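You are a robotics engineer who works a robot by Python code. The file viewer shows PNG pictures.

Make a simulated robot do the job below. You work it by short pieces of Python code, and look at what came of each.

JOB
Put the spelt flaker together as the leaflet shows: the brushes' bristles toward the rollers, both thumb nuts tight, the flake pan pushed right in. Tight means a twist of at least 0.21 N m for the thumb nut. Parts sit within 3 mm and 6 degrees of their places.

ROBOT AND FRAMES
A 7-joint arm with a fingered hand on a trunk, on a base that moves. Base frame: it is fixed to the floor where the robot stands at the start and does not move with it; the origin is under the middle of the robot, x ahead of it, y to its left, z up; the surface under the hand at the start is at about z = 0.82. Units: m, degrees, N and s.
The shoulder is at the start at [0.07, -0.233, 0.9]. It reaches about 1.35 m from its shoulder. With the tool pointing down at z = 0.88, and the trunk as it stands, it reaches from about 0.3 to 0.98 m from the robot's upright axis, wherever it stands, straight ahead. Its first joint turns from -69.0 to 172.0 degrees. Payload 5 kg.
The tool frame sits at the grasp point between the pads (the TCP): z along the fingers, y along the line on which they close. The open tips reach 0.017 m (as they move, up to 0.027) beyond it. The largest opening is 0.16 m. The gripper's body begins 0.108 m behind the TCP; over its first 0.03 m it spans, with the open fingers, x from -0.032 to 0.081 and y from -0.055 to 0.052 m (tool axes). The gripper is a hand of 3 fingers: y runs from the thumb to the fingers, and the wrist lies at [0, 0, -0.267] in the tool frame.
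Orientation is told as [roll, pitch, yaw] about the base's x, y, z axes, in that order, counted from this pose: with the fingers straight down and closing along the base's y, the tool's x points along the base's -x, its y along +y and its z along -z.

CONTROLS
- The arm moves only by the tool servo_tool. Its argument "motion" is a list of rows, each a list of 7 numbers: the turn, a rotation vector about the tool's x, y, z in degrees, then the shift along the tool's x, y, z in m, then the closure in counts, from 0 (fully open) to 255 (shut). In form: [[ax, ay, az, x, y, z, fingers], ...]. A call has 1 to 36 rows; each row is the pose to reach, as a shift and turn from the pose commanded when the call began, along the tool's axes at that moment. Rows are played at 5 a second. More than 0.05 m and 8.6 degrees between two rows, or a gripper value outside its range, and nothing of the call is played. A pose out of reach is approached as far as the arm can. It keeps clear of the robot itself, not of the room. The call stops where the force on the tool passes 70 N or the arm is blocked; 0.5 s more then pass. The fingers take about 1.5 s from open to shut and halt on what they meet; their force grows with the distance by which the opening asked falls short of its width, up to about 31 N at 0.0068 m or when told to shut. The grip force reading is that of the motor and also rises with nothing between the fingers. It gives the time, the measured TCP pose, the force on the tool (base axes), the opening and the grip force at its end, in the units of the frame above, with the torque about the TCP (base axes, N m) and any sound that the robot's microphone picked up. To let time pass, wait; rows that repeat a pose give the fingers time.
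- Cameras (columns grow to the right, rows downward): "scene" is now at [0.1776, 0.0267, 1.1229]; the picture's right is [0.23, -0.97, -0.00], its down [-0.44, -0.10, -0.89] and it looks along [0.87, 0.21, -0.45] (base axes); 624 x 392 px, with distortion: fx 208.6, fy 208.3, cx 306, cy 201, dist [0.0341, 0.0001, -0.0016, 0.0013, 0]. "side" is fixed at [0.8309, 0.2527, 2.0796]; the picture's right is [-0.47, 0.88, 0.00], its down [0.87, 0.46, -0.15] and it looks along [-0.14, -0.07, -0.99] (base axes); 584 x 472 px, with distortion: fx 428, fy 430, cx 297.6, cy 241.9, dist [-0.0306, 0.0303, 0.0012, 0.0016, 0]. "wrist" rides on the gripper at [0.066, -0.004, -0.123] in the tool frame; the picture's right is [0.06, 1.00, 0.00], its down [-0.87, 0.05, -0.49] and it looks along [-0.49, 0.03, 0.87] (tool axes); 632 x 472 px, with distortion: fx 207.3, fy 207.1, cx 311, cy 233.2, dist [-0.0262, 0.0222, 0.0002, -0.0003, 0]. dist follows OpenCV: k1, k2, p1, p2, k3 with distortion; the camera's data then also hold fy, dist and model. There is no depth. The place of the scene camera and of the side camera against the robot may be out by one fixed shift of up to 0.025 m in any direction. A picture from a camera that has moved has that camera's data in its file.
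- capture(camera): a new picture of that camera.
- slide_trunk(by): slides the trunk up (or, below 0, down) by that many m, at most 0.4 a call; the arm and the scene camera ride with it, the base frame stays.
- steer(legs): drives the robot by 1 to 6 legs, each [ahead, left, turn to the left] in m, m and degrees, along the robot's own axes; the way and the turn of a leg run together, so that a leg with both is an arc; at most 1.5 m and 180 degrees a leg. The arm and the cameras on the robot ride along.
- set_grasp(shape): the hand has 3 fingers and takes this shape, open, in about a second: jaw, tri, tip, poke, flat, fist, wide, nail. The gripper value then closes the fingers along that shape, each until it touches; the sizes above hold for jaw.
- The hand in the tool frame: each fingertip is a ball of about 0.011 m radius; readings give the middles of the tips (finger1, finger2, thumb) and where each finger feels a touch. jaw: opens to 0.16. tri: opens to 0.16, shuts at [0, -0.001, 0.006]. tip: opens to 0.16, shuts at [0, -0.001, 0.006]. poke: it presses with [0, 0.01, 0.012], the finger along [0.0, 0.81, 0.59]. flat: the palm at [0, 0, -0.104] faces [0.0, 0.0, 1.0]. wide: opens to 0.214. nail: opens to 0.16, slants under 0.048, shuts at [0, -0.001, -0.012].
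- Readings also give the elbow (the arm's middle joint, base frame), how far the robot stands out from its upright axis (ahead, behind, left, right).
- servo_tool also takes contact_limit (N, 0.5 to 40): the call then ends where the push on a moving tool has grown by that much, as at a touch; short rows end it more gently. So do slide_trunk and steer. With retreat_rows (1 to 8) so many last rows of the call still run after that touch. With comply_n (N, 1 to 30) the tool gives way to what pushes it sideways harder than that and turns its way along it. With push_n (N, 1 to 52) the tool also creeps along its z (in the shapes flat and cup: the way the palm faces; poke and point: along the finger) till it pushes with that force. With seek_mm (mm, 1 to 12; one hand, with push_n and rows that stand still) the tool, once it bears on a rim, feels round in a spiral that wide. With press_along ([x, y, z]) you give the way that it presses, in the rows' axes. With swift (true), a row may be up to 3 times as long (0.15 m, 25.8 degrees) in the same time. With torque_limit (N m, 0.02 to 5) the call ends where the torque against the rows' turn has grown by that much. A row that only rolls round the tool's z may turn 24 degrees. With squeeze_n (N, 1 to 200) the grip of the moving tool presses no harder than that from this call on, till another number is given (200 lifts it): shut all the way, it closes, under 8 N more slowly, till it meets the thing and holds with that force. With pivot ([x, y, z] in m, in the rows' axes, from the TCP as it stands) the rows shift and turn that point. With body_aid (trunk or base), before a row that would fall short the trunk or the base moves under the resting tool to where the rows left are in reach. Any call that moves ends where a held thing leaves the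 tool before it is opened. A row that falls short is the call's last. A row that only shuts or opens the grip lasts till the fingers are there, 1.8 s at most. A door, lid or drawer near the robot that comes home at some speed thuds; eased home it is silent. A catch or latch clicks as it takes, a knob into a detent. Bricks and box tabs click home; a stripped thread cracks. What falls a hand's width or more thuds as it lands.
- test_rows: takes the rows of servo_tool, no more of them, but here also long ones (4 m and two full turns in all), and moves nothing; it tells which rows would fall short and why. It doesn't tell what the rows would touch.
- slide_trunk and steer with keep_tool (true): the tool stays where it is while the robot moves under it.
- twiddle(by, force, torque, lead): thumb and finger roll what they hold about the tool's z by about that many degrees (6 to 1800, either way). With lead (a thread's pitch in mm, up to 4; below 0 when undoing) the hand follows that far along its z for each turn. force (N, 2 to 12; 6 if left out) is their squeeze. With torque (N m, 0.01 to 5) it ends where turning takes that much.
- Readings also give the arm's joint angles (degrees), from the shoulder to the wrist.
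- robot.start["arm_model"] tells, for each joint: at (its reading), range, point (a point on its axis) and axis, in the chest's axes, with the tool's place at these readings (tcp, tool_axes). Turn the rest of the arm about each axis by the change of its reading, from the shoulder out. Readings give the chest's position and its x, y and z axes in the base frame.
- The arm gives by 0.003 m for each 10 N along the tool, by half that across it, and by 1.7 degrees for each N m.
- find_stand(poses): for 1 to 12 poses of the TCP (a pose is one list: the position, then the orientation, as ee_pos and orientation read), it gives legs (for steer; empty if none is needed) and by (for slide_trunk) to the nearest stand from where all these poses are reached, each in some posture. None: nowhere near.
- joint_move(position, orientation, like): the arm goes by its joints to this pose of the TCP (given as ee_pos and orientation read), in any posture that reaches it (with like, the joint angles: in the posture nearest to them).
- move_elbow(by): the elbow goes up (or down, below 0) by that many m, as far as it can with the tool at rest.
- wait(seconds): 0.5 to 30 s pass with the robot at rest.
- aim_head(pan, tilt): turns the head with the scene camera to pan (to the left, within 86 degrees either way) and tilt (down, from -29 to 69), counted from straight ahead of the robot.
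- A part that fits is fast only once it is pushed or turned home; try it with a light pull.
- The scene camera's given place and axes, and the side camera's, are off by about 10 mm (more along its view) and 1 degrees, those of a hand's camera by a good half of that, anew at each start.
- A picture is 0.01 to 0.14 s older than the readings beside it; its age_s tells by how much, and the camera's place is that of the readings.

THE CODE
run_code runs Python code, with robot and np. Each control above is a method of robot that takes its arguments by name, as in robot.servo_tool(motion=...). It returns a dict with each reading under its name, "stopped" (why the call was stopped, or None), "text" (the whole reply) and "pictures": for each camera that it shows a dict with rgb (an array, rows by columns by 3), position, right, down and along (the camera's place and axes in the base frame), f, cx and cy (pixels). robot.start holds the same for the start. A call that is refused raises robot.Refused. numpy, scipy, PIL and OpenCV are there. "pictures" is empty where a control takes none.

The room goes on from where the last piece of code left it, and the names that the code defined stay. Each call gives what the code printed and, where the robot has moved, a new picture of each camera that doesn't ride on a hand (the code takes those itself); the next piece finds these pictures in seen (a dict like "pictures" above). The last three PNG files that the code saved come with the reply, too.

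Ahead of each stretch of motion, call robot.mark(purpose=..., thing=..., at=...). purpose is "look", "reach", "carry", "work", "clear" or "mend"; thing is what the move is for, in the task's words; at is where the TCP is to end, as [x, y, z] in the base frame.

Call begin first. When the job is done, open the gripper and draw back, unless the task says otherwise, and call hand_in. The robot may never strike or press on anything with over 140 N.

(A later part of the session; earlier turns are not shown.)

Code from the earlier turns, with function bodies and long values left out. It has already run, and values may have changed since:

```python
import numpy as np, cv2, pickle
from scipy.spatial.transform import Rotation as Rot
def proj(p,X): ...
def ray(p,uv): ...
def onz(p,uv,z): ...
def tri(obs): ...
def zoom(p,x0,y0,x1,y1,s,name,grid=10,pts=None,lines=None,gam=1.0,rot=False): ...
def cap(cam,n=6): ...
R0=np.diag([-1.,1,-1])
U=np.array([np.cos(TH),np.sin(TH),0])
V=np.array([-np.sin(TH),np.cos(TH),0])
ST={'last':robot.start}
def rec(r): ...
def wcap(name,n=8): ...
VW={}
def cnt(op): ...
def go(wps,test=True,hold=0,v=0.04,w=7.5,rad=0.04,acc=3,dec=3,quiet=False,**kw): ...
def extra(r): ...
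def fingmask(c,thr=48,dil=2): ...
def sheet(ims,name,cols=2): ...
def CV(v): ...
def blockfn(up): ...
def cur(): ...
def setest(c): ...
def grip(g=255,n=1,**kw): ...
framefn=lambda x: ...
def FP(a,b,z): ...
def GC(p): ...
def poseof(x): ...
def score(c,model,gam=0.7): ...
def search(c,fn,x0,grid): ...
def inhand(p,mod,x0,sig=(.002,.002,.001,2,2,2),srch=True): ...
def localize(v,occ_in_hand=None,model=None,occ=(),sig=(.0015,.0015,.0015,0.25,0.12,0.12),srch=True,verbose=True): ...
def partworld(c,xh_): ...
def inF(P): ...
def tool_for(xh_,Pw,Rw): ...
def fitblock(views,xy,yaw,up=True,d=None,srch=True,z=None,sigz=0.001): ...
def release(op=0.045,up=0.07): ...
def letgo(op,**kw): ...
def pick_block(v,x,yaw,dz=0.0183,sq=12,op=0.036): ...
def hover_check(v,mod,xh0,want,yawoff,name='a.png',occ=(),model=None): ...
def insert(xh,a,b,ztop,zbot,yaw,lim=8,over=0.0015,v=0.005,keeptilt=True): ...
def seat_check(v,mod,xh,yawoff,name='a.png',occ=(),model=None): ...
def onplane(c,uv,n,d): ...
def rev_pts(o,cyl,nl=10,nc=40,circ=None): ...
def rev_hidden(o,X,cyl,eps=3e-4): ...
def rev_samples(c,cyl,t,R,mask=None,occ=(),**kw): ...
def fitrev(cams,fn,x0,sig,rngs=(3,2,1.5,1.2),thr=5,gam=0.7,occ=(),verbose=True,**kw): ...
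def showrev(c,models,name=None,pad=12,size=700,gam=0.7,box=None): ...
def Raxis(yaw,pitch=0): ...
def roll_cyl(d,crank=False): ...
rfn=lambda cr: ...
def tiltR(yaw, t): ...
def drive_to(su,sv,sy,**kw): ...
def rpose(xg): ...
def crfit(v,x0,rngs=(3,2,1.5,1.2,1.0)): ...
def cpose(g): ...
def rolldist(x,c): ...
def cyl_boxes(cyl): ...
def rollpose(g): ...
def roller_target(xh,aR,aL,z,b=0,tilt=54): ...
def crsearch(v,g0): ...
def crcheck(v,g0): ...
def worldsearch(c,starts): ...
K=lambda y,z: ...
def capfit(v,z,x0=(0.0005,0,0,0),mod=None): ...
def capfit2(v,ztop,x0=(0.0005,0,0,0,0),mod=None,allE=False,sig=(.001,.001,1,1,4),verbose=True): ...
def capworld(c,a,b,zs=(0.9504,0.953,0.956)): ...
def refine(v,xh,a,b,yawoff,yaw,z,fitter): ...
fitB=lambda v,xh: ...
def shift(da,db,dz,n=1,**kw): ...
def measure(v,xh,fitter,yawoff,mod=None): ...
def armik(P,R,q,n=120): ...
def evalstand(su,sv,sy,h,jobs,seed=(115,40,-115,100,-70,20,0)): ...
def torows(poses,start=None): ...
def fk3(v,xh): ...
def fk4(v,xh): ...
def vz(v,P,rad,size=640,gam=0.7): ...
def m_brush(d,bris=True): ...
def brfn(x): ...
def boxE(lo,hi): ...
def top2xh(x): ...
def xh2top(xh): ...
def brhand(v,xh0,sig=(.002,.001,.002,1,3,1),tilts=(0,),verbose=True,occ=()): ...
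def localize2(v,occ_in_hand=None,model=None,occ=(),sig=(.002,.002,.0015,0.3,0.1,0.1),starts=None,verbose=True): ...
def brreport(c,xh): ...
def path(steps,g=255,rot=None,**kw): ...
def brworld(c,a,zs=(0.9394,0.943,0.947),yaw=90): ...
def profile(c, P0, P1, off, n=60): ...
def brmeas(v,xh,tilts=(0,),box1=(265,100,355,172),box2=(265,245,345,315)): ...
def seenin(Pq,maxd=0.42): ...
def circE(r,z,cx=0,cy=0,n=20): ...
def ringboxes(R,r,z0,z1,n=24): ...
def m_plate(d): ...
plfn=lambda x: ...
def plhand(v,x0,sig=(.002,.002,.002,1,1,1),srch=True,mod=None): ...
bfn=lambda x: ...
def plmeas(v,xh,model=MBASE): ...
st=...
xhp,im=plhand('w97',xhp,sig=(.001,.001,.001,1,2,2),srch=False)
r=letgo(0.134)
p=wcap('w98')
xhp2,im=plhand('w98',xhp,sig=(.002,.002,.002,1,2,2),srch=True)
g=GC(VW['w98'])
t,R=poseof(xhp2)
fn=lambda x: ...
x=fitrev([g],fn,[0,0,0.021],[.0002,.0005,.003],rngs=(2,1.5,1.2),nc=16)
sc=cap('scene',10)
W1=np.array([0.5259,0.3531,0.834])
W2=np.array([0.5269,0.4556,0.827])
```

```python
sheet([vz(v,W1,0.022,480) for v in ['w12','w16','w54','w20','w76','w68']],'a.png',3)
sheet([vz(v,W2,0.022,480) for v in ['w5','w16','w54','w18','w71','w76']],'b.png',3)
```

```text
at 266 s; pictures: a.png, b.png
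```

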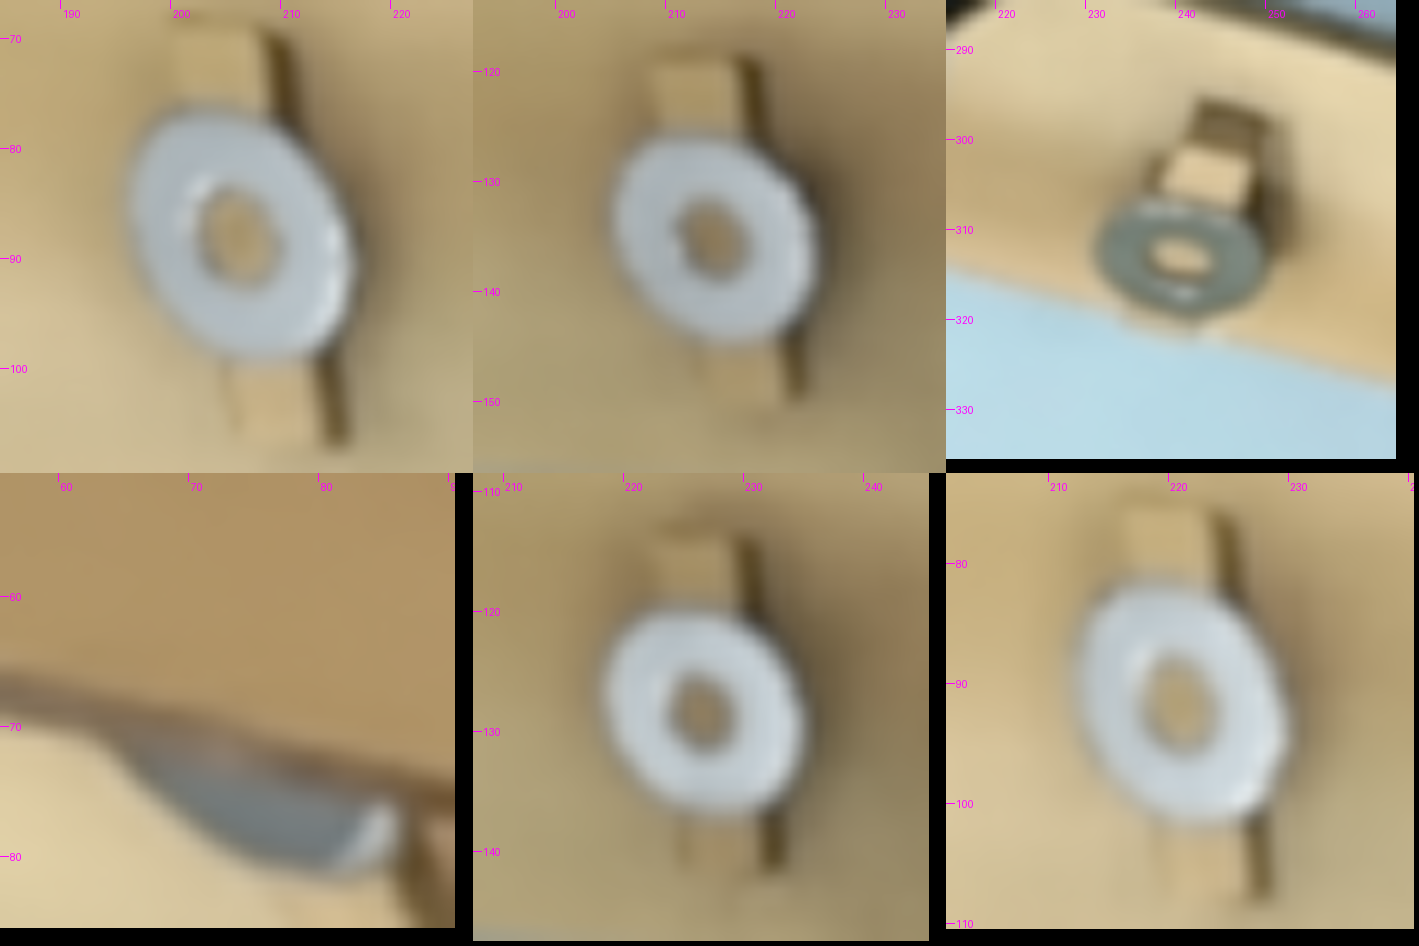

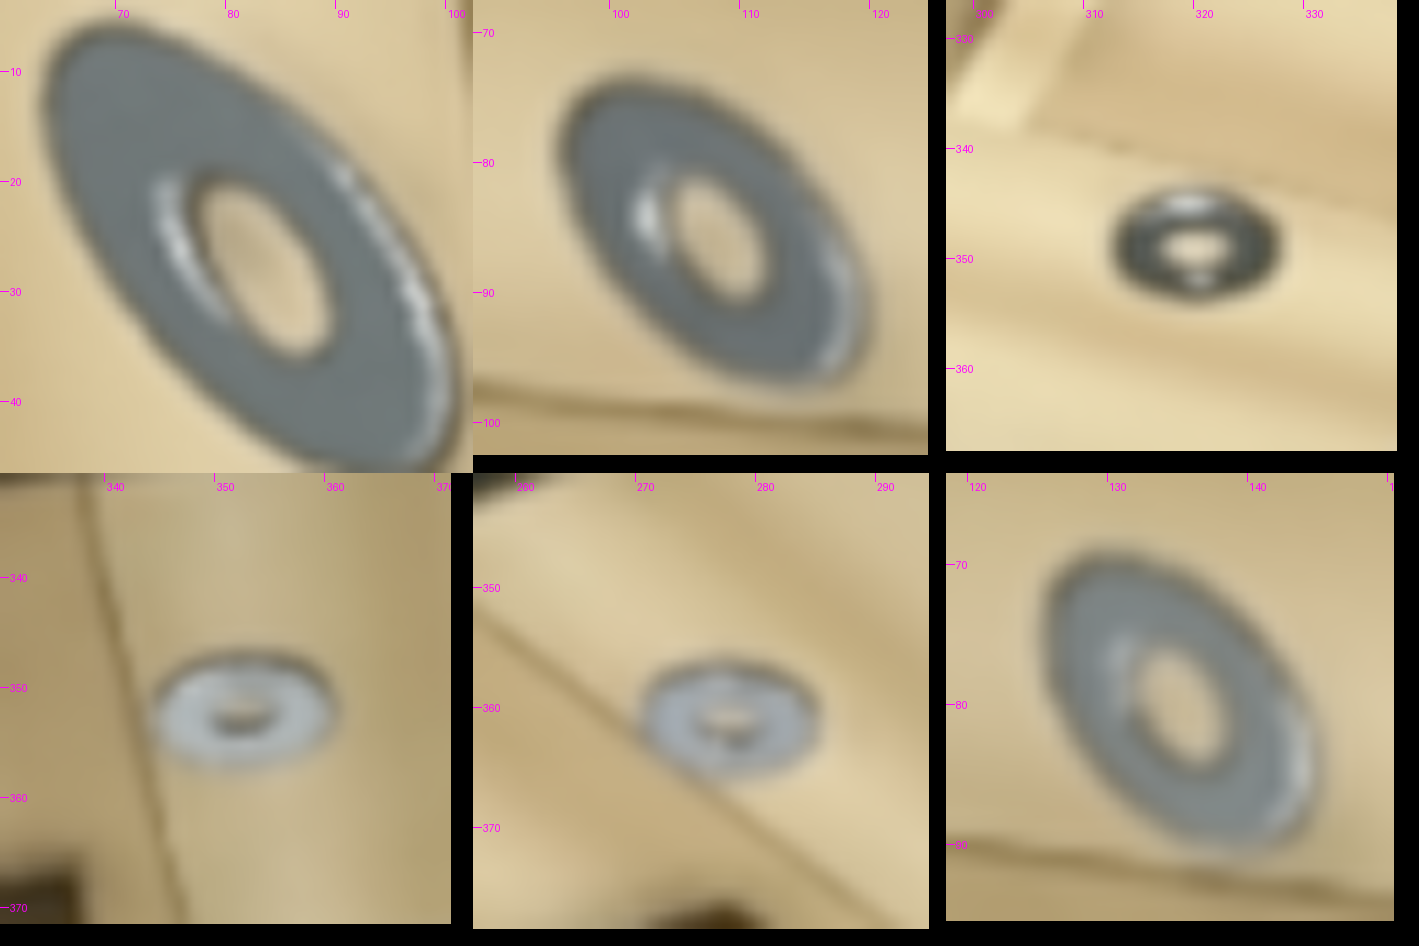

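```python
def wfn(x): return [[x[2]-x[5],x[2],x[3]],[x[2],x[2],x[4]]],np.array([x[0],x[1],0]),np.eye(3)
def wfn(x): return [[x[2]-x[5],x[2],x[3]],[x[2]+1e-5,x[2]+1e-5,x[4]]],np.array([x[0],x[1],0]),np.eye(3)
cs1=[CV(v) for v in ['w12','w16','w54','w76','w68','w53','w97','w84']]
xw1=fitrev(cs1,wfn,[0.5259,0.3531,0.834,0.009,0.0035,0.002],[.002,.002,.002,.001,.001,.001],rngs=(2,1.5,1.2),nc=24,nl=1)
cs2=[CV(v) for v in ['w5','w16','w54','w18','w71','w76','w68','w17']]
xw2=fitrev(cs2,wfn,[0.5269,0.4556,0.827,0.009,0.0035,0.002],[.002,.002,.002,.001,.001,.001],rngs=(2,1.5,1.2),nc=24,nl=1)
sheet([showrev(c,[wfn(xw1)],size=360) for c in cs1[:4]]+[showrev(c,[wfn(xw2)],size=360) for c in cs2[:4]],'a.png',4)
sheet([zoom(robot.start['pictures']['side'],355,210,445,305,8,None),zoom(cap('side',4),355,210,445,305,8,None)],'b.png',2)
```

```text
fitrev n 385 rms px 0.42 x [0.5262 0.3534 0.8347 0.0087 0.0034 0.0009] sd [0.     0.0001 0.0001 0.     0.0001 0.0002]
fitrev n 437 rms px 0.60 x [0.527  0.4556 0.8271 0.0091 0.003  0.0008] sd [0.     0.0001 0.0001 0.     0.0001 0.0001]
None origin 355 210 scale 8 (u=x0+X/s-.5)
None origin 355 210 scale 8 (u=x0+X/s-.5)
at 266 s; pictures: a.png, b.png
```

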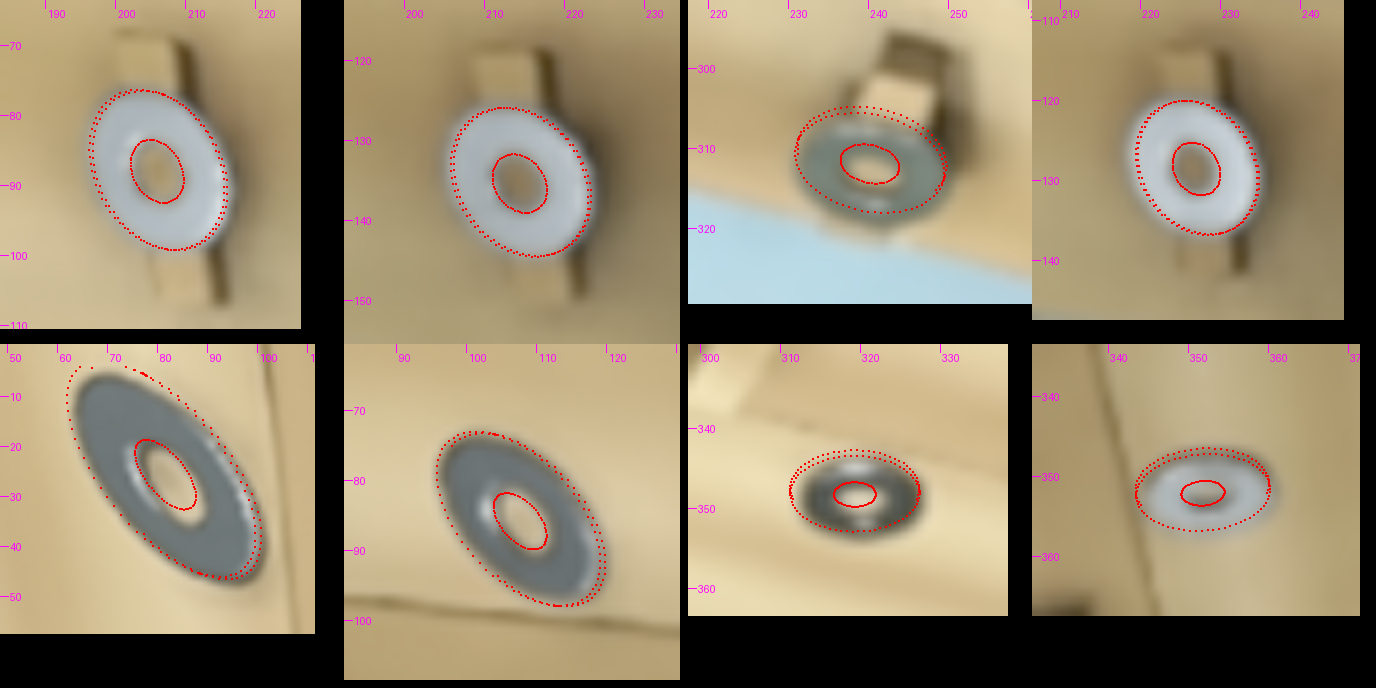

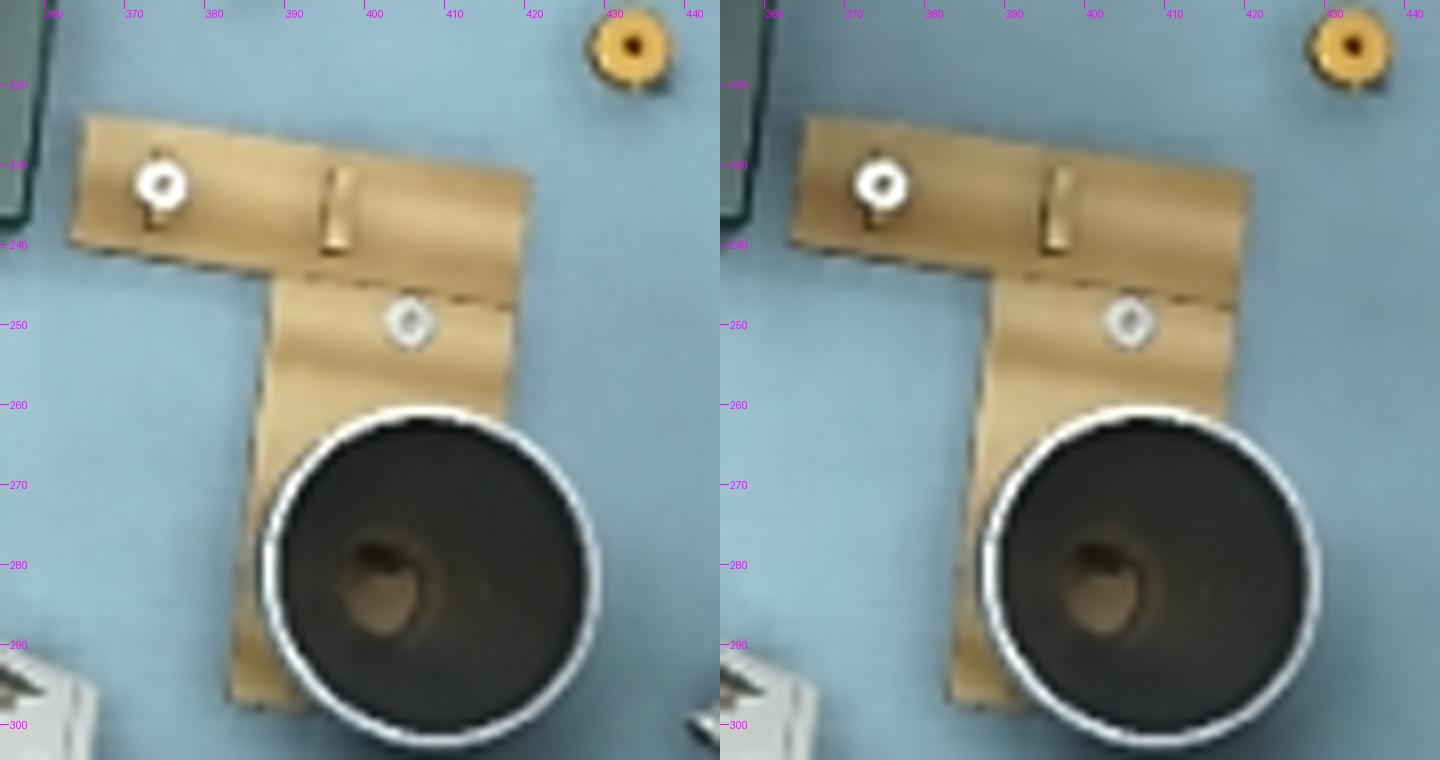

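```python
p0,Rc=cur()
robot.mark(purpose='clear',thing='green top plate',at=[0.522,0.27,1.05])
r=go([(p0+[0,0,0.03],110),(p0+[0,0.01,0.07],105),([0.523,0.30,1.04],55,cnt(0.16))],v=0.04,w=8,rad=0.04)
robot.mark(purpose='reach',thing='first washer',at=[0.5262,0.3534,0.83])
r=rec(robot.set_grasp(shape='nail')); ST['g']=0; print(r['text'])
p=wcap('w99'); zoom(p,0,0,632,472,2,'a.png',grid=50,gam=0.7)
sc=cap('scene',10); zoom(sc,290,200,430,340,7,'b.png',gam=0.6)
```

```text
t 268.6 pos [0.5204, 0.3, 1.0395] ori [-0.1, 0.1, 55.3] F [0.2, 0.7, -0.1] M [0.02, 0.02, 0.02] open 0.1592 grip 0.0 stop: None
    fingertips: [[0.014, 0.091, 0.0064], [-0.015, 0.0904, 0.006], [-0.0003, -0.0922, 0.0052]]
    joint angles: [119.6, 22.2, -108.0, 124.1, -69.9, 18.8, 56.5]
    joints allow a turn about the tool's z of: [110.0, -230.0]
time_s: 269.5
ee_pos: [0.52, 0.3003, 1.0393]
orientation: [-0.1, 0.1, 55.3]
ft_force: [-0.1, -0.5, 0.4]
moment: [0.03, -0.01, 0.0]
opening: 0.1592
grip_force: 0.1
shape: nail
fingertips: [[0.014, 0.091, 0.0064], [-0.015, 0.0904, 0.006], [-0.0003, -0.0922, 0.0052]]
joint angles: [119.6, 22.2, -108.0, 124.1, -69.8, 18.9, 56.6]
elbow: [0.5575, -0.1057, 1.5269]
trunk travel left (down, up): [-0.663, 0.277]
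robot x, y, heading: [-0.0535, 0.1956, 11.3]
stands out: [0.666, 0.28, 0.28, 0.5]
chest position: [-0.0463, 0.1918, 1.2734]
chest axes: [[0.9818, 0.1901, -0.0043], [-0.1901, 0.9818, 0.0026], [0.0047, -0.0018, 1.0]]
head pan, tilt: [13.3, 26.7]
a.png origin 0 0 scale 2 (u=x0+X/s-.5)
b.png origin 290 200 scale 7 (u=x0+X/s-.5)
at 269 s; pictures: scene, side, a.png, b.png
```

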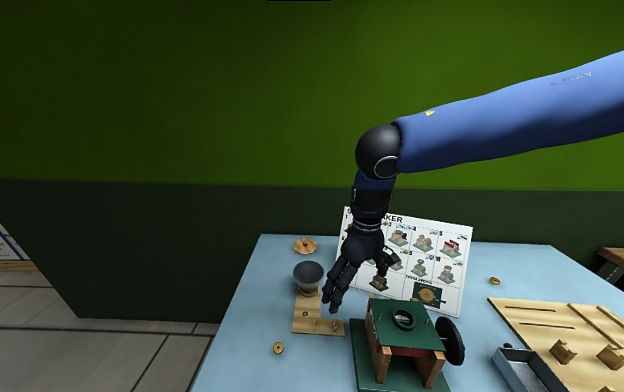

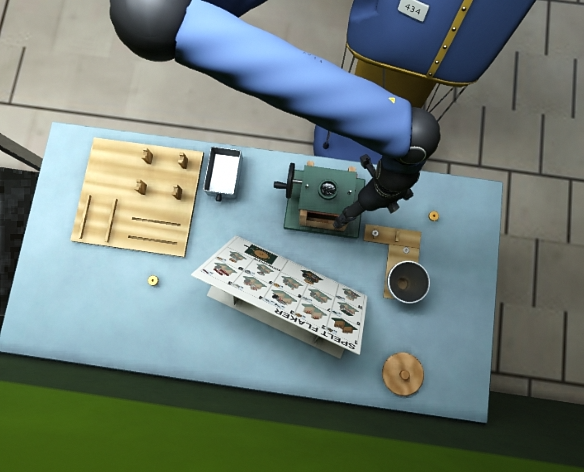

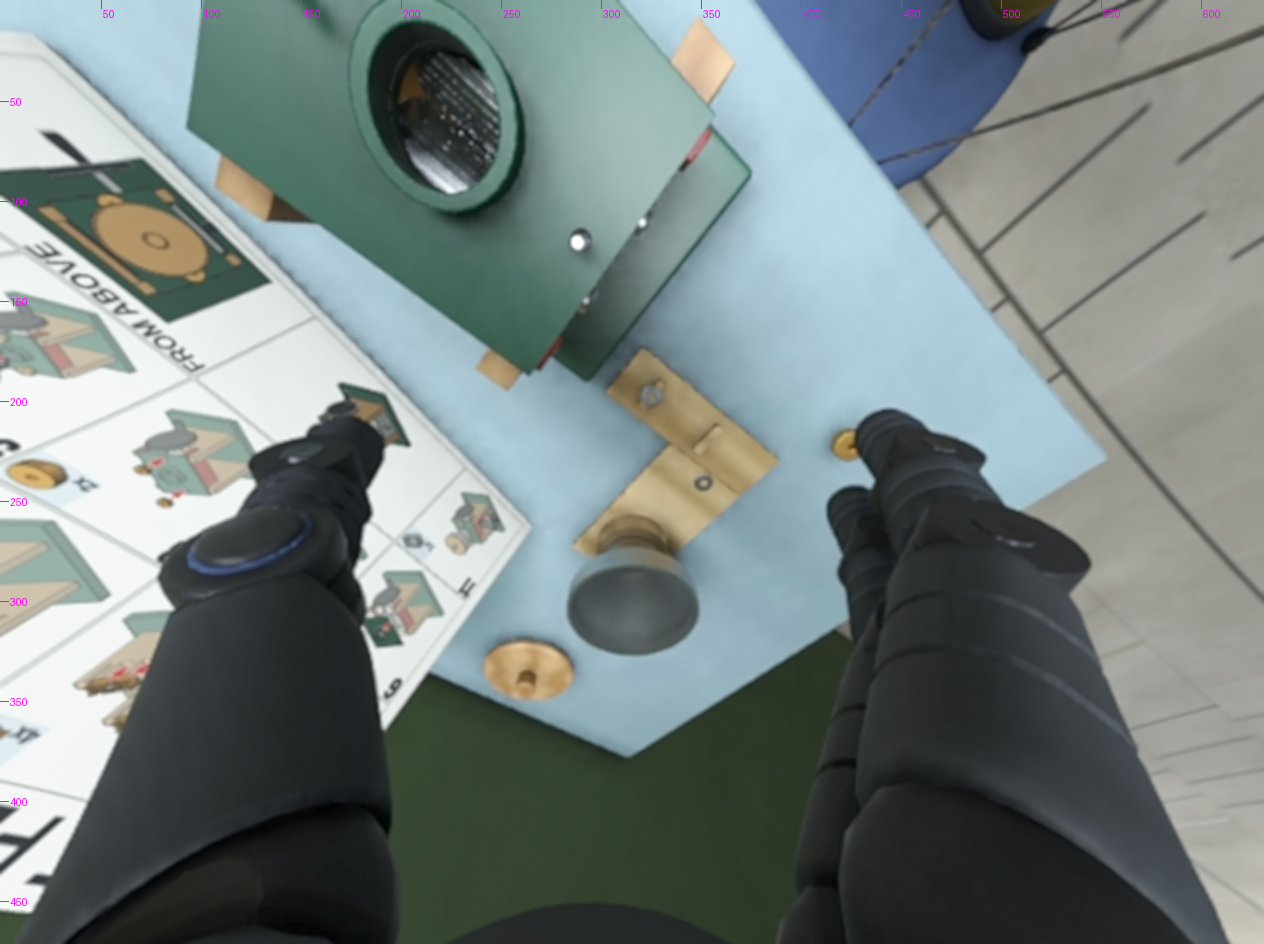

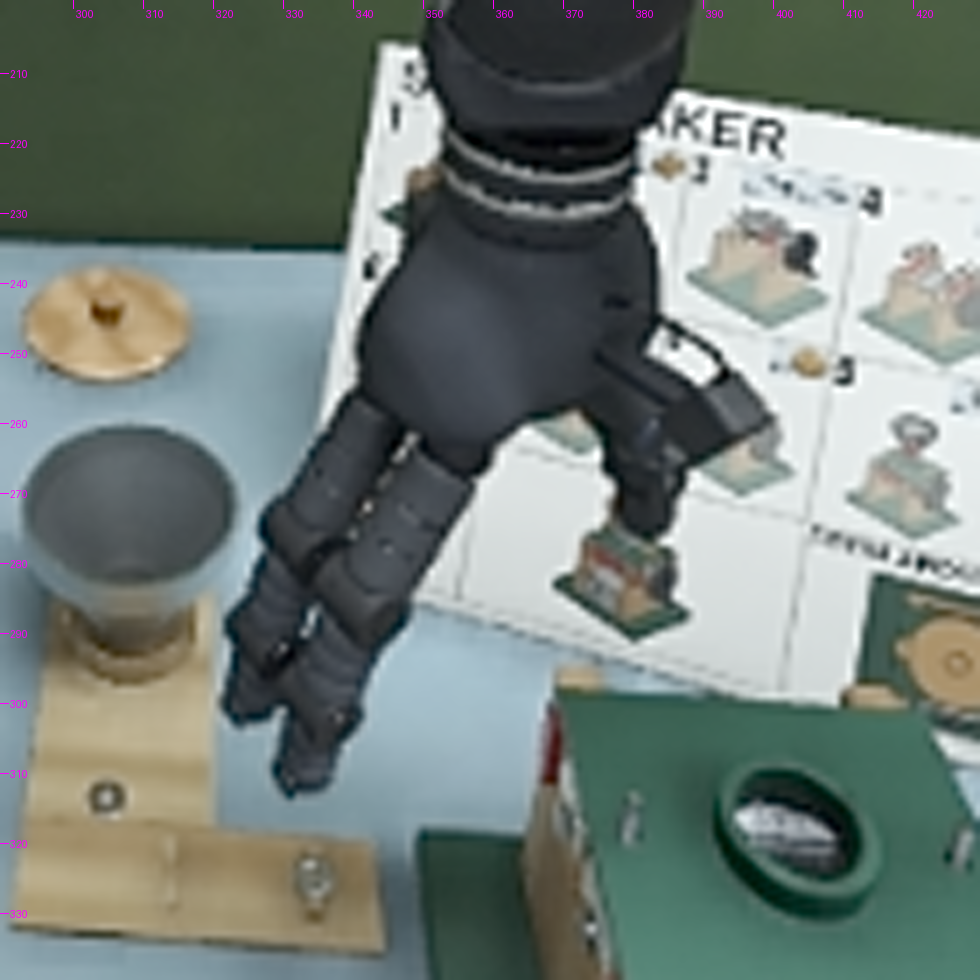

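```python
wps=[([0.5262,0.358,1.0],22,cnt(0.028)),([0.5262,0.3545,0.92],20,cnt(0.028)),([0.5262,0.3534,0.862],20,cnt(0.028))]
r=go(wps,v=0.035,w=8,rad=0.02,dec=5)
p=wcap('w100'); zoom(p,160,130,470,330,4,'a.png',grid=20,gam=0.6)
sc=cap('scene',10); zoom(sc,290,270,380,345,10,'b.png',gam=0.6)
```

```text
t 272.5 pos [0.5283, 0.3536, 0.8625] ori [-0.1, -0.1, 20.1] F [0.0, 0.4, 0.0] M [0.01, -0.03, -0.02] open 0.0283 grip 0.0 stop: None
    fingertips: [[0.0144, 0.0239, -0.011], [-0.0157, 0.0247, -0.0117], [-0.0003, -0.0269, -0.013]]
    joint angles: [104.7, 14.7, -114.2, 117.0, -65.9, 3.4, 90.9]
    joints allow a turn about the tool's z of: [80.0, -270.0]
a.png origin 160 130 scale 4 (u=x0+X/s-.5)
b.png origin 290 270 scale 10 (u=x0+X/s-.5)
at 272 s; pictures: scene, side, a.png, b.png
```

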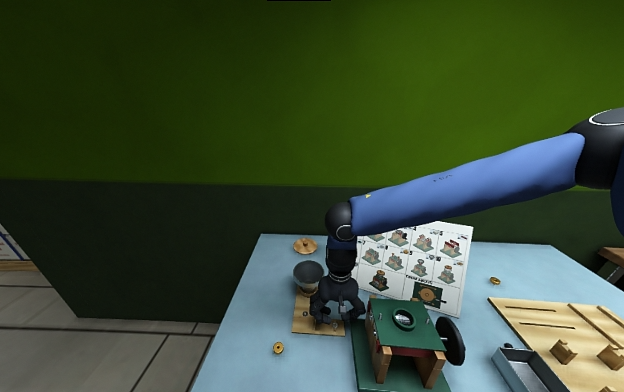

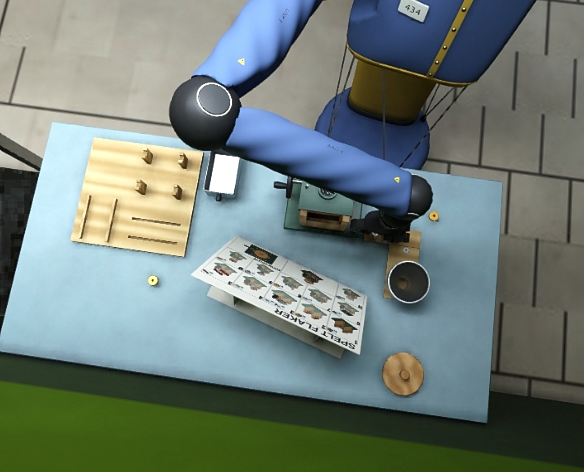

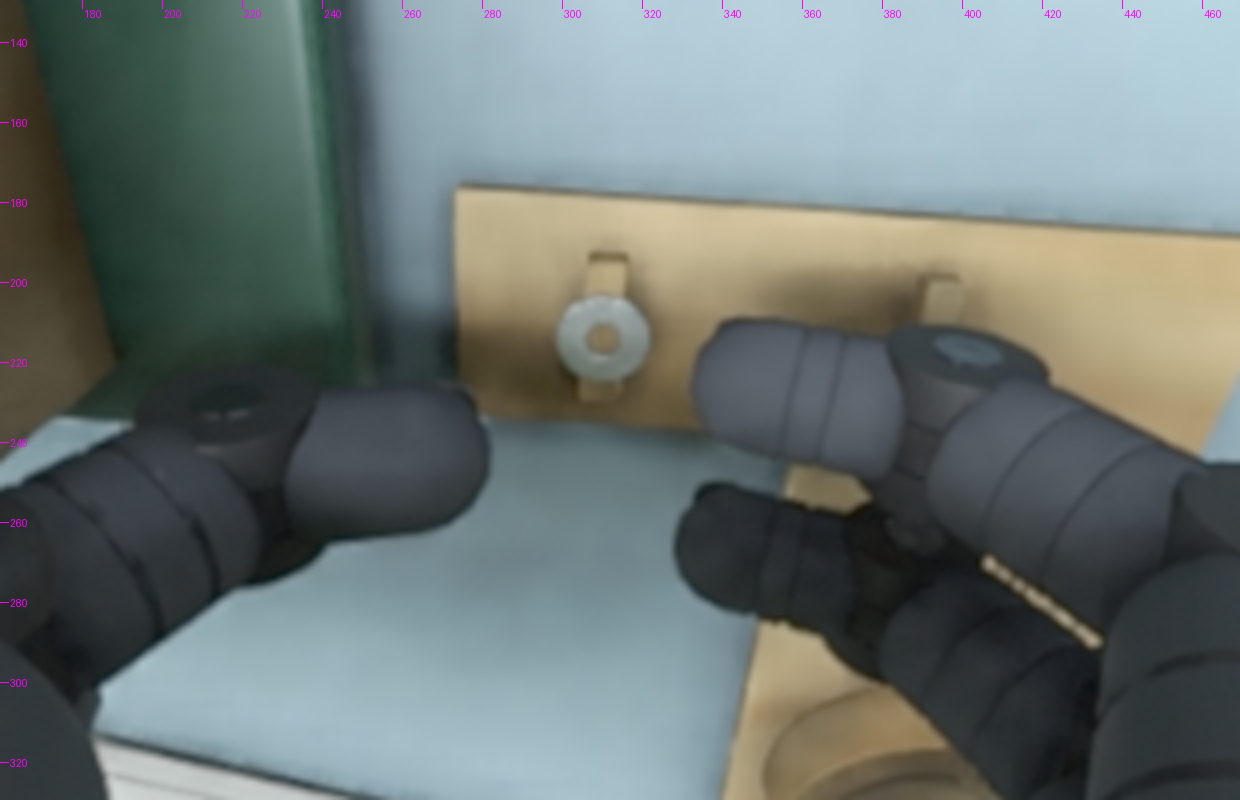

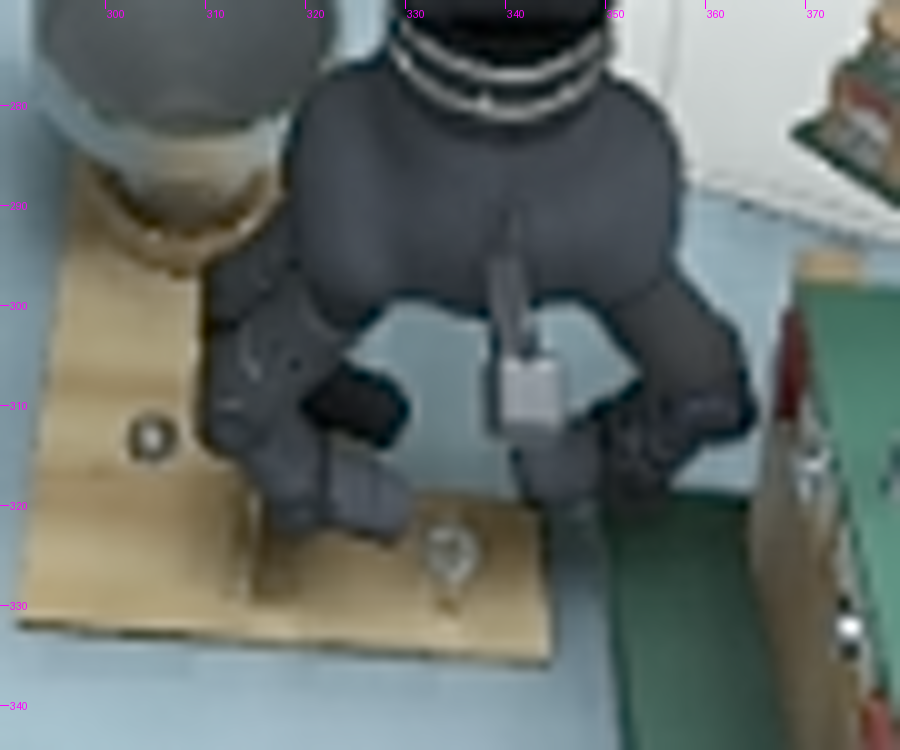

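```python
p=wcap('w100',20); g=GC(p)
sheet([zoom(p,325,200,370,245,14,None,gam=0.55,grid=5),zoom(p,320,243,365,288,14,None,gam=0.5,grid=5),zoom(p,245,218,290,263,14,None,gam=0.5,grid=5),zoom(p,288,187,333,232,14,None,gam=0.7,grid=5)],'a.png',2)
c=CV('w100')
x=fitrev([c]+cs1,wfn,xw1,[.002,.002,.001,.0005,.0005,0],rngs=(2,1.5,1.2),nc=24,nl=1)
xw=fitrev([c],wfn,[0.5262,0.3534,0.834,0.009,0.0034,0.0016],[.003,.003,.002,.0001,.0002,0],rngs=(3,2,1.5,1.2),nc=32,nl=1)
showrev(c,[wfn(xw)],'b.png',size=500)
```

```text
None origin 325 200 scale 14 (u=x0+X/s-.5)
None origin 320 243 scale 14 (u=x0+X/s-.5)
None origin 245 218 scale 14 (u=x0+X/s-.5)
None origin 288 187 scale 14 (u=x0+X/s-.5)
fitrev n 490 rms px 0.46 x [0.5261 0.3536 0.8346 0.0088 0.0034 0.0009] sd [0.     0.0001 0.0001 0.     0.     0.    ]
fitrev n 92 rms px 0.27 x [0.5264 0.3542 0.8333 0.009  0.0035 0.0016] sd [0.0006 0.0003 0.0014 0.0001 0.0001 0.    ]
at 272 s; pictures: a.png, b.png
```

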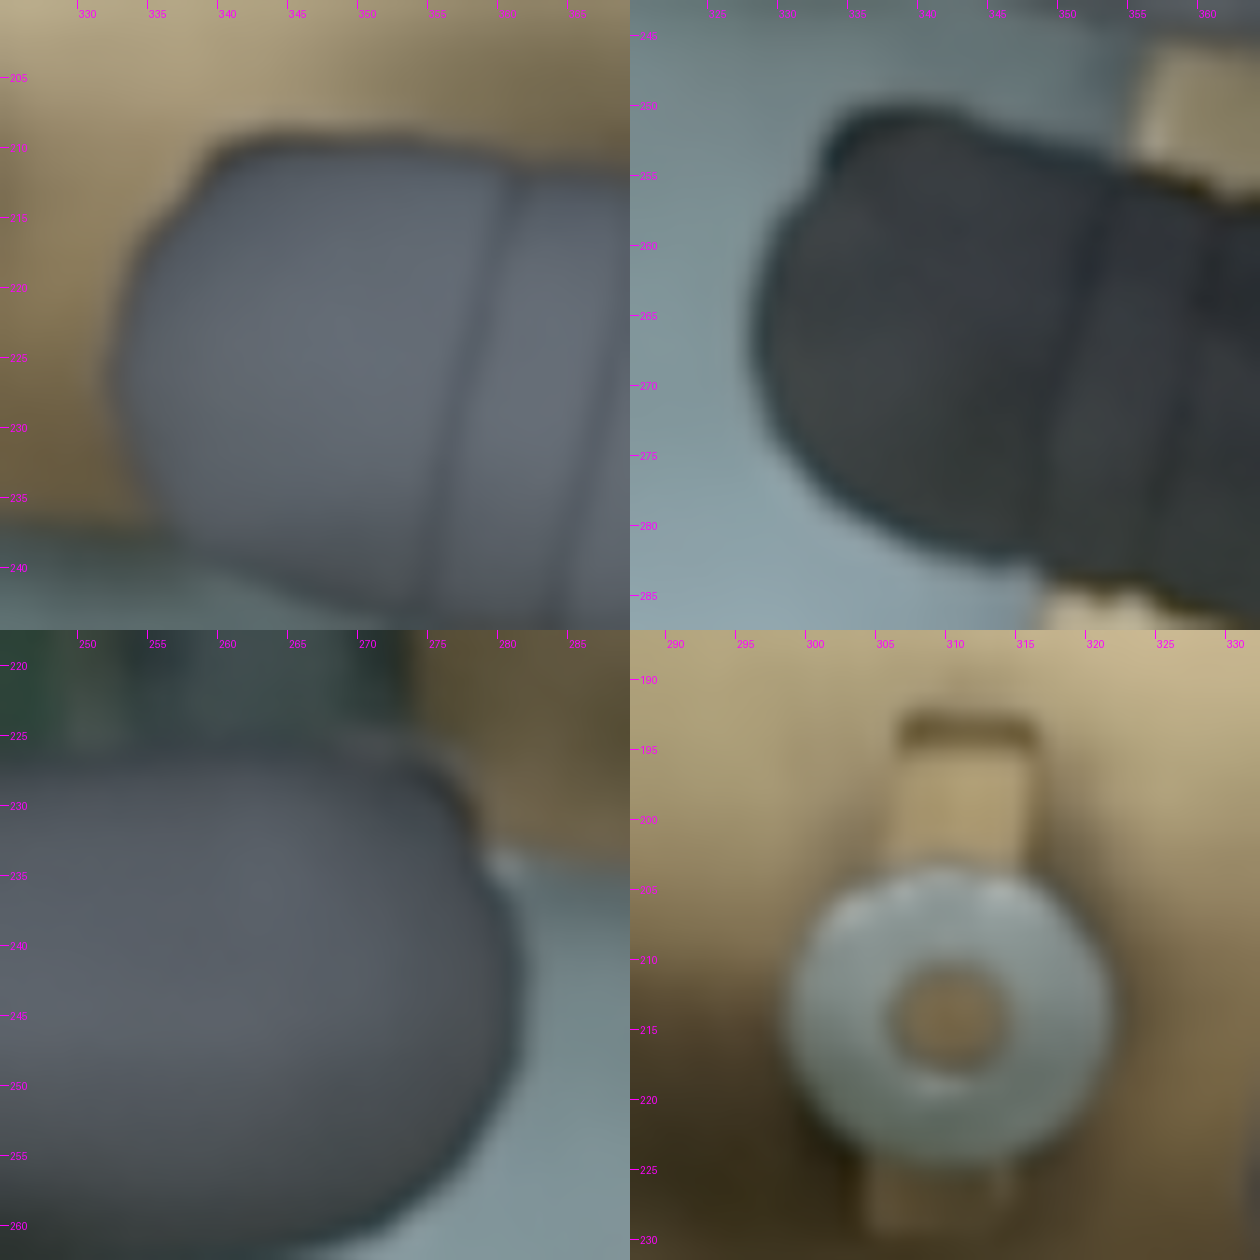

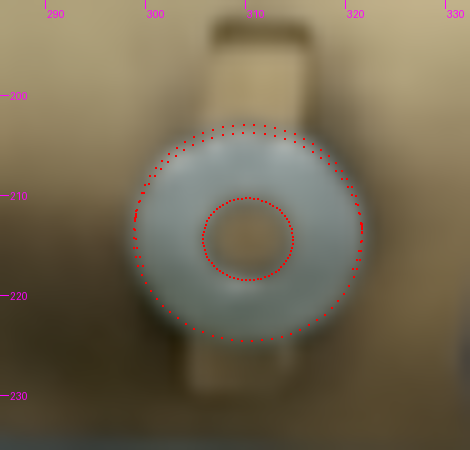

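```python
tips=np.array(ST['last']['fingertips'])*[-1,1,-1]; print(tips)
for uv,k,rr in (((339.3,211),0,0.0102),((332.8,251.5),1,0.0102),((276.8,228),2,0.0116)):
    for dz in (0.8,1.0,1.2): print(k,dz,onz(g,uv,tips[k][2]-rr*dz)[0]-tips[k])
# rail and board heights
c54=CV('w54')
print('rail near end top',tri([(c,(311,195.6)),(c54,(244.3,301.3))]),'bottom',tri([(c,(311.3,192.5)),(c54,(246.3,296.3))]))
print('board corner',tri([(c,(273.3,176.3)),(CV('w99'),(321.5,174))]))
im=showrev(g,[([[t[2]-1e-4,t[2],rr]],np.array([t[0],t[1],0]),np.eye(3)) for t,rr in zip(tips,(0.0102,0.0102,0.0116))],'a.png',size=900,gam=0.5)
```

```text
[[-0.0144  0.0239  0.011 ]
 [ 0.0157  0.0247  0.0117]
 [ 0.0003 -0.0269  0.013 ]]
0 0.8 [-0.0054 -0.0052 -0.0082]
0 1.0 [-0.0046 -0.0048 -0.0102]
0 1.2 [-0.0037 -0.0045 -0.0122]
1 0.8 [-0.0058 -0.0066 -0.0082]
1 1.0 [-0.0044 -0.0063 -0.0102]
1 1.2 [-0.003  -0.006  -0.0122]
2 0.8 [-0.0062  0.0073 -0.0093]
2 1.0 [-0.0049  0.0069 -0.0116]
2 1.2 [-0.0036  0.0066 -0.0139]
rail near end top (array([0.5115, 0.3484, 0.8346]), [array([0., 0.]), array([-0., -0.])]) bottom (array([0.511 , 0.3483, 0.8291]), [array([0., 0.]), array([-0., -0.])])
board corner (array([0.5118, 0.3178, 0.8276]), [array([0.2, 0.6]), array([ 0.1, -0.3])])
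at 272 s; pictures: a.png
```

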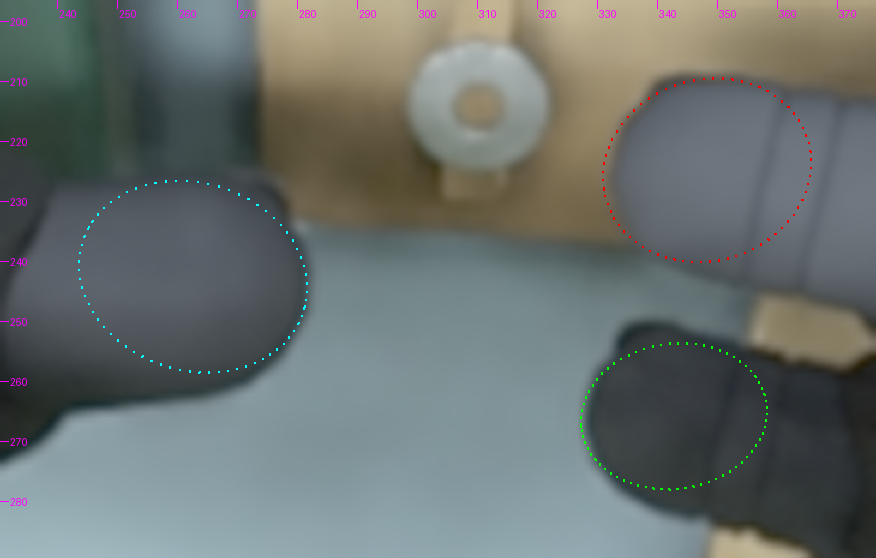

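```python
def onx(g,uv,x):
    d=ray(g,uv)[0]; return g['position']+d*(x-g['position'][0])/d[0]
for x in (-0.011,-0.012,-0.013,-0.014): print('thumb joint',onx(g,(216.3,229.3),x),'finger joint',onx(g,(401.3,216.5),x-0.0135))
print('disc radius px',(238-194)/2, 'dist',np.linalg.norm(onx(g,(216.3,229.3),-0.012)-g['position']))
print('thumb disc ends',onx(g,(193.5,232),-0.012),onx(g,(238.5,226),-0.012))
print('W1 in frame',inF(xw[:3]))
print('empty rail ends',inF(onz(CV('w99'),(358,213),0.834)[0]),inF(onz(CV('w99'),(348,224),0.834)[0]),'W2',inF(xw2[:3]))
```

```text
thumb joint [-0.011  -0.0512  0.0185] finger joint [-0.0245  0.051   0.016 ]
thumb joint [-0.012  -0.0503  0.0203] finger joint [-0.0255  0.0499  0.0183]
thumb joint [-0.013  -0.0494  0.022 ] finger joint [-0.0265  0.0488  0.0206]
thumb joint [-0.014  -0.0486  0.0237] finger joint [-0.0275  0.0476  0.0229]
disc radius px 22.0 dist 0.12534422171005577
thumb disc ends [-0.012  -0.0607  0.0245] [-0.012  -0.0397  0.015 ]
W1 in frame [0.067  0.1579 0.8333]
empty rail ends [0.0514 0.2187 0.834 ] [0.0775 0.2201 0.834 ] W2 [0.1023 0.2529 0.8271]
at 272 s; pictures: none, as the robot has not moved
```

```python
zoom(p,190,205,430,275,5,'a.png',gam=0.45,grid=10)
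def capsfit(tip,r,side,L0=0.006,L1=0.016):
    fn=lambda x:([[L0,L1,x[2]]],tip+[0,0,x[1]],Raxis(90*side,x[0]))
    def fn2(x):
        R=Raxis(90*side,x[0]); return [[L0,L1,x[2]]],tip+np.array([0,0,x[1]]),R
    best=[]
    for a in np.arange(0,45,1.0):
        R=Raxis(90*side,a); o=R.T@(g['position']-tip); X,T=rev_pts(o,[[L0,L1,r]],nl=10,nc=0) if False else rev_pts(o,[[L0,L1,r]],nl=10,nc=1)
        uv=proj(g,X[:20]@R.T+tip); best.append((a,uv[[0,9,10,19]].round(1).tolist()))
    return best
for a,uv in capsfit(tips[2],0.0116,-1)[10:45:8]: print('thumb',a,uv)
for a,uv in capsfit(tips[0],0.0102,1)[10:45:8]: print('finger',a,uv)
```

```text
a.png origin 190 205 scale 5 (u=x0+X/s-.5)
thumb 10.0 [[250.9, 263.1], [237.7, 263.7], [249.9, 224.7], [236.8, 225.0]]
thumb 18.0 [[252.6, 264.0], [239.2, 265.8], [248.6, 225.6], [235.3, 226.7]]
thumb 26.0 [[254.6, 264.7], [241.4, 267.6], [247.5, 226.5], [234.2, 228.5]]
thumb 34.0 [[256.8, 265.2], [244.1, 269.2], [246.6, 227.5], [233.5, 230.3]]
thumb 42.0 [[259.4, 265.4], [247.4, 270.5], [245.8, 228.5], [233.2, 232.3]]
finger 10.0 [[363.4, 209.9], [376.7, 211.6], [358.1, 244.4], [371.3, 246.4]]
finger 18.0 [[364.3, 210.7], [377.8, 213.2], [356.8, 245.1], [370.0, 248.0]]
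finger 26.0 [[364.9, 211.5], [378.3, 214.7], [355.1, 245.6], [368.1, 249.5]]
finger 34.0 [[365.3, 212.4], [378.4, 216.2], [353.2, 245.9], [365.6, 250.7]]
finger 42.0 [[365.6, 213.2], [378.0, 217.7], [351.0, 246.0], [362.5, 251.6]]
at 272 s; pictures: a.png
```

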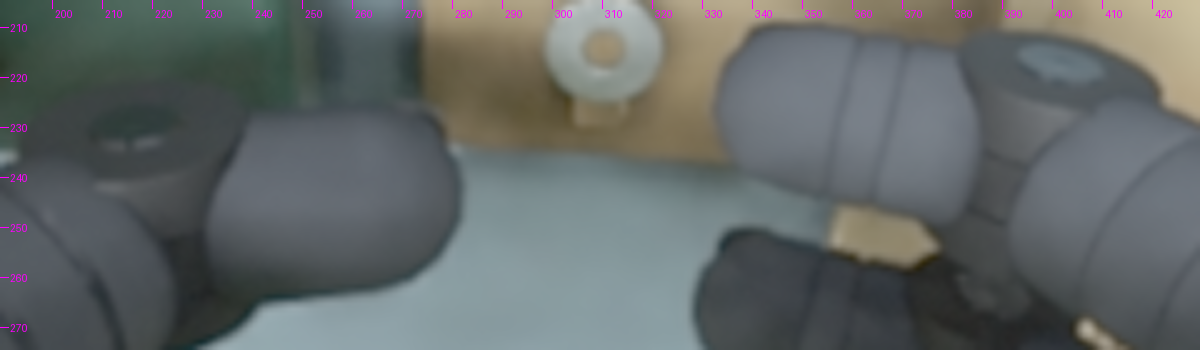

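```python
xw=fitrev([c],wfn,[0.5262,0.354,0.8342,0.009,0.0035,0.0016],[.003,.003,.0005,.0001,.0002,0],rngs=(2,1.5,1.2),nc=32,nl=1)
setest(c); tgt=np.array([xw[0],xw[1],0.8315])-0.0025*V
r=go([(tgt+[0,0,0.015],20,cnt(0.016)),(tgt,20,cnt(0.016))],v=0.009,acc=2,dec=2,rad=0.004,contact_limit=3)
p=wcap('w101',12); g=GC(p)
def washhand(v,x0,sig=(.003,.003,.002,0,0),rngs=(3,2,1.5,1.2),mask=None):
    g=GC(VW[v])
    if mask is not None: g['mask']=mask
    fn=lambda x:([[-0.0016,0,0.009],[1e-5,1e-5,0.0035]],np.array(x[:3]),Rot.from_rotvec(np.radians([x[3],x[4],0])).as_matrix())
    x=fitrev([g],fn,x0,sig,rngs=rngs,nc=32,nl=1); return x,showrev(g,[fn(x)],size=800,pad=35,gam=0.55)
xwh,im=washhand('w101',[0,0.0025,0.003,0,0]); im.save('a.png')
```

```text
fitrev n 92 rms px 0.27 x [0.526  0.3541 0.8341 0.0089 0.0035 0.0016] sd [0.0002 0.0001 0.0005 0.0001 0.0001 0.    ]
t 274.6 pos [0.5263, 0.3517, 0.8354] ori [-0.2, -0.1, 20.1] F [-0.1, 0.7, 0.9] M [-0.11, -0.03, 0.0] open 0.0154 grip 0.0 stop: stopped in row 5: the force on the tool changed by as much as was asked; the commanded pose now lies on the row's line, as far along as the tool got
    fingertips: [[0.0152, 0.0179, -0.012], [-0.0145, 0.0175, -0.0122], [0.0004, -0.02, -0.0125]]
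    touch: [-, -, [-0.0002, -0.046, -0.0069]]
    joint angles: [102.5, 14.3, -115.2, 116.5, -65.4, 1.0, 90.7]
    joints allow a turn about the tool's z of: [80.0, -270.0]
    stopped in row 5: the force on the tool changed by as much as was asked; the commanded pose now lies on the row's line, as far along as the tool got
fitrev n 77 rms px 0.41 x [0.0017 0.0017 0.0001 0.     0.    ] sd [0.0006 0.0001 0.0009 0.     0.    ]
at 275 s; pictures: scene, side, a.png
```

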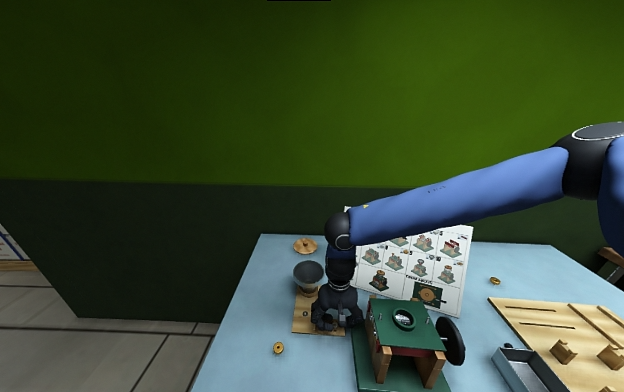

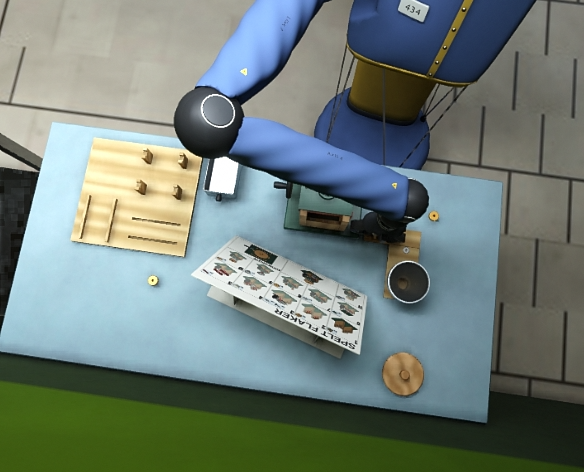

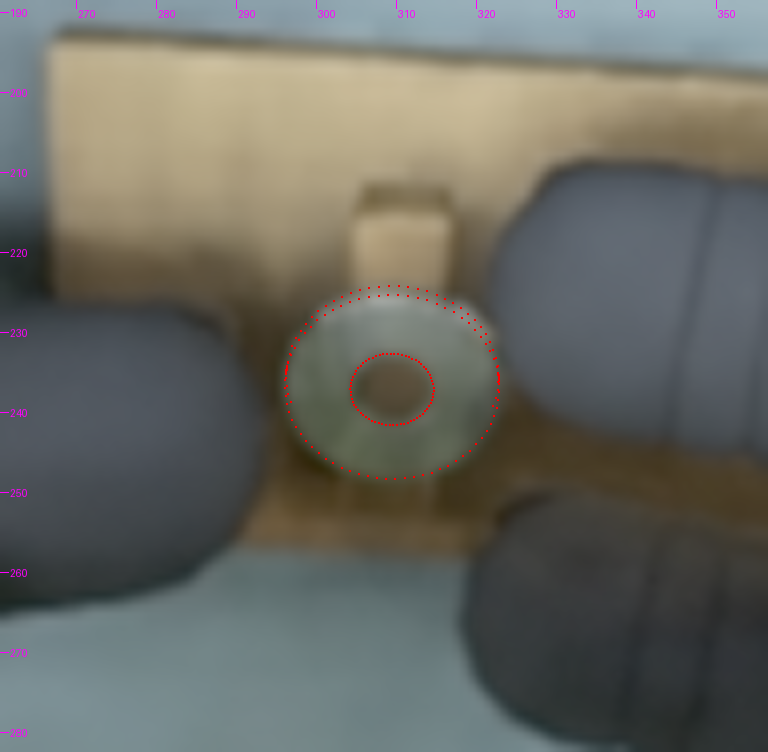

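```python
robot.mark(purpose='reach',thing='washer lying flat',at=[0.534,0.458,0.827])
p0,Rc=cur()
tg=np.array([xw2[0],xw2[1],0.846])+0.0075*U
r=go([(p0+[0,0.002,0.025],20,cnt(0.016)),(tg+[0,-0.01,0.017],20,cnt(0.028)),(tg,20,cnt(0.028))],v=0.025,acc=3,dec=4,rad=0.015)
p=wcap('w102',12); c=CV('w102')
xw=fitrev([c],wfn,[xw2[0],xw2[1],0.8275,0.009,0.0035,0.0016],[.003,.003,.001,.0001,.0002,0],rngs=(4,3,2,1.5,1.2),nc=32,nl=1)
xwh,im=washhand('w102',np.r_[(c['tR']@R0.T).T@(xw[:3]-c['tp']),0,0],sig=(.002,.002,.0005,0,0),rngs=(1.5,1.2)); im.save('a.png')
zoom(p,160,130,470,400,4,'b.png',grid=20,gam=0.6)
```

```text
t 277.2 pos [0.5326, 0.4576, 0.8462] ori [0.4, 0.0, 19.6] F [0.4, -0.5, -0.3] M [-0.03, -0.02, 0.01] open 0.0258 grip 0.1 stop: None
    fingertips: [[0.0148, 0.0243, -0.0118], [-0.0154, 0.0246, -0.0121], [0.0001, -0.0255, -0.0127]]
    joint angles: [101.5, 5.1, -112.1, 105.9, -66.5, 5.1, 91.1]
    joints allow a turn about the tool's z of: [80.0, -280.0]
fitrev n 86 rms px 0.46 x [0.5263 0.4568 0.8273 0.009  0.0032 0.0016] sd [0.0004 0.0002 0.0009 0.0001 0.0001 0.    ]
fitrev n 79 rms px 0.45 x [-0.0065  0.0008 -0.0192  0.      0.    ] sd [0.0002 0.0001 0.0005 0.     0.    ]
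b.png origin 160 130 scale 4 (u=x0+X/s-.5)
at 277 s; pictures: scene, side, a.png, b.png
```

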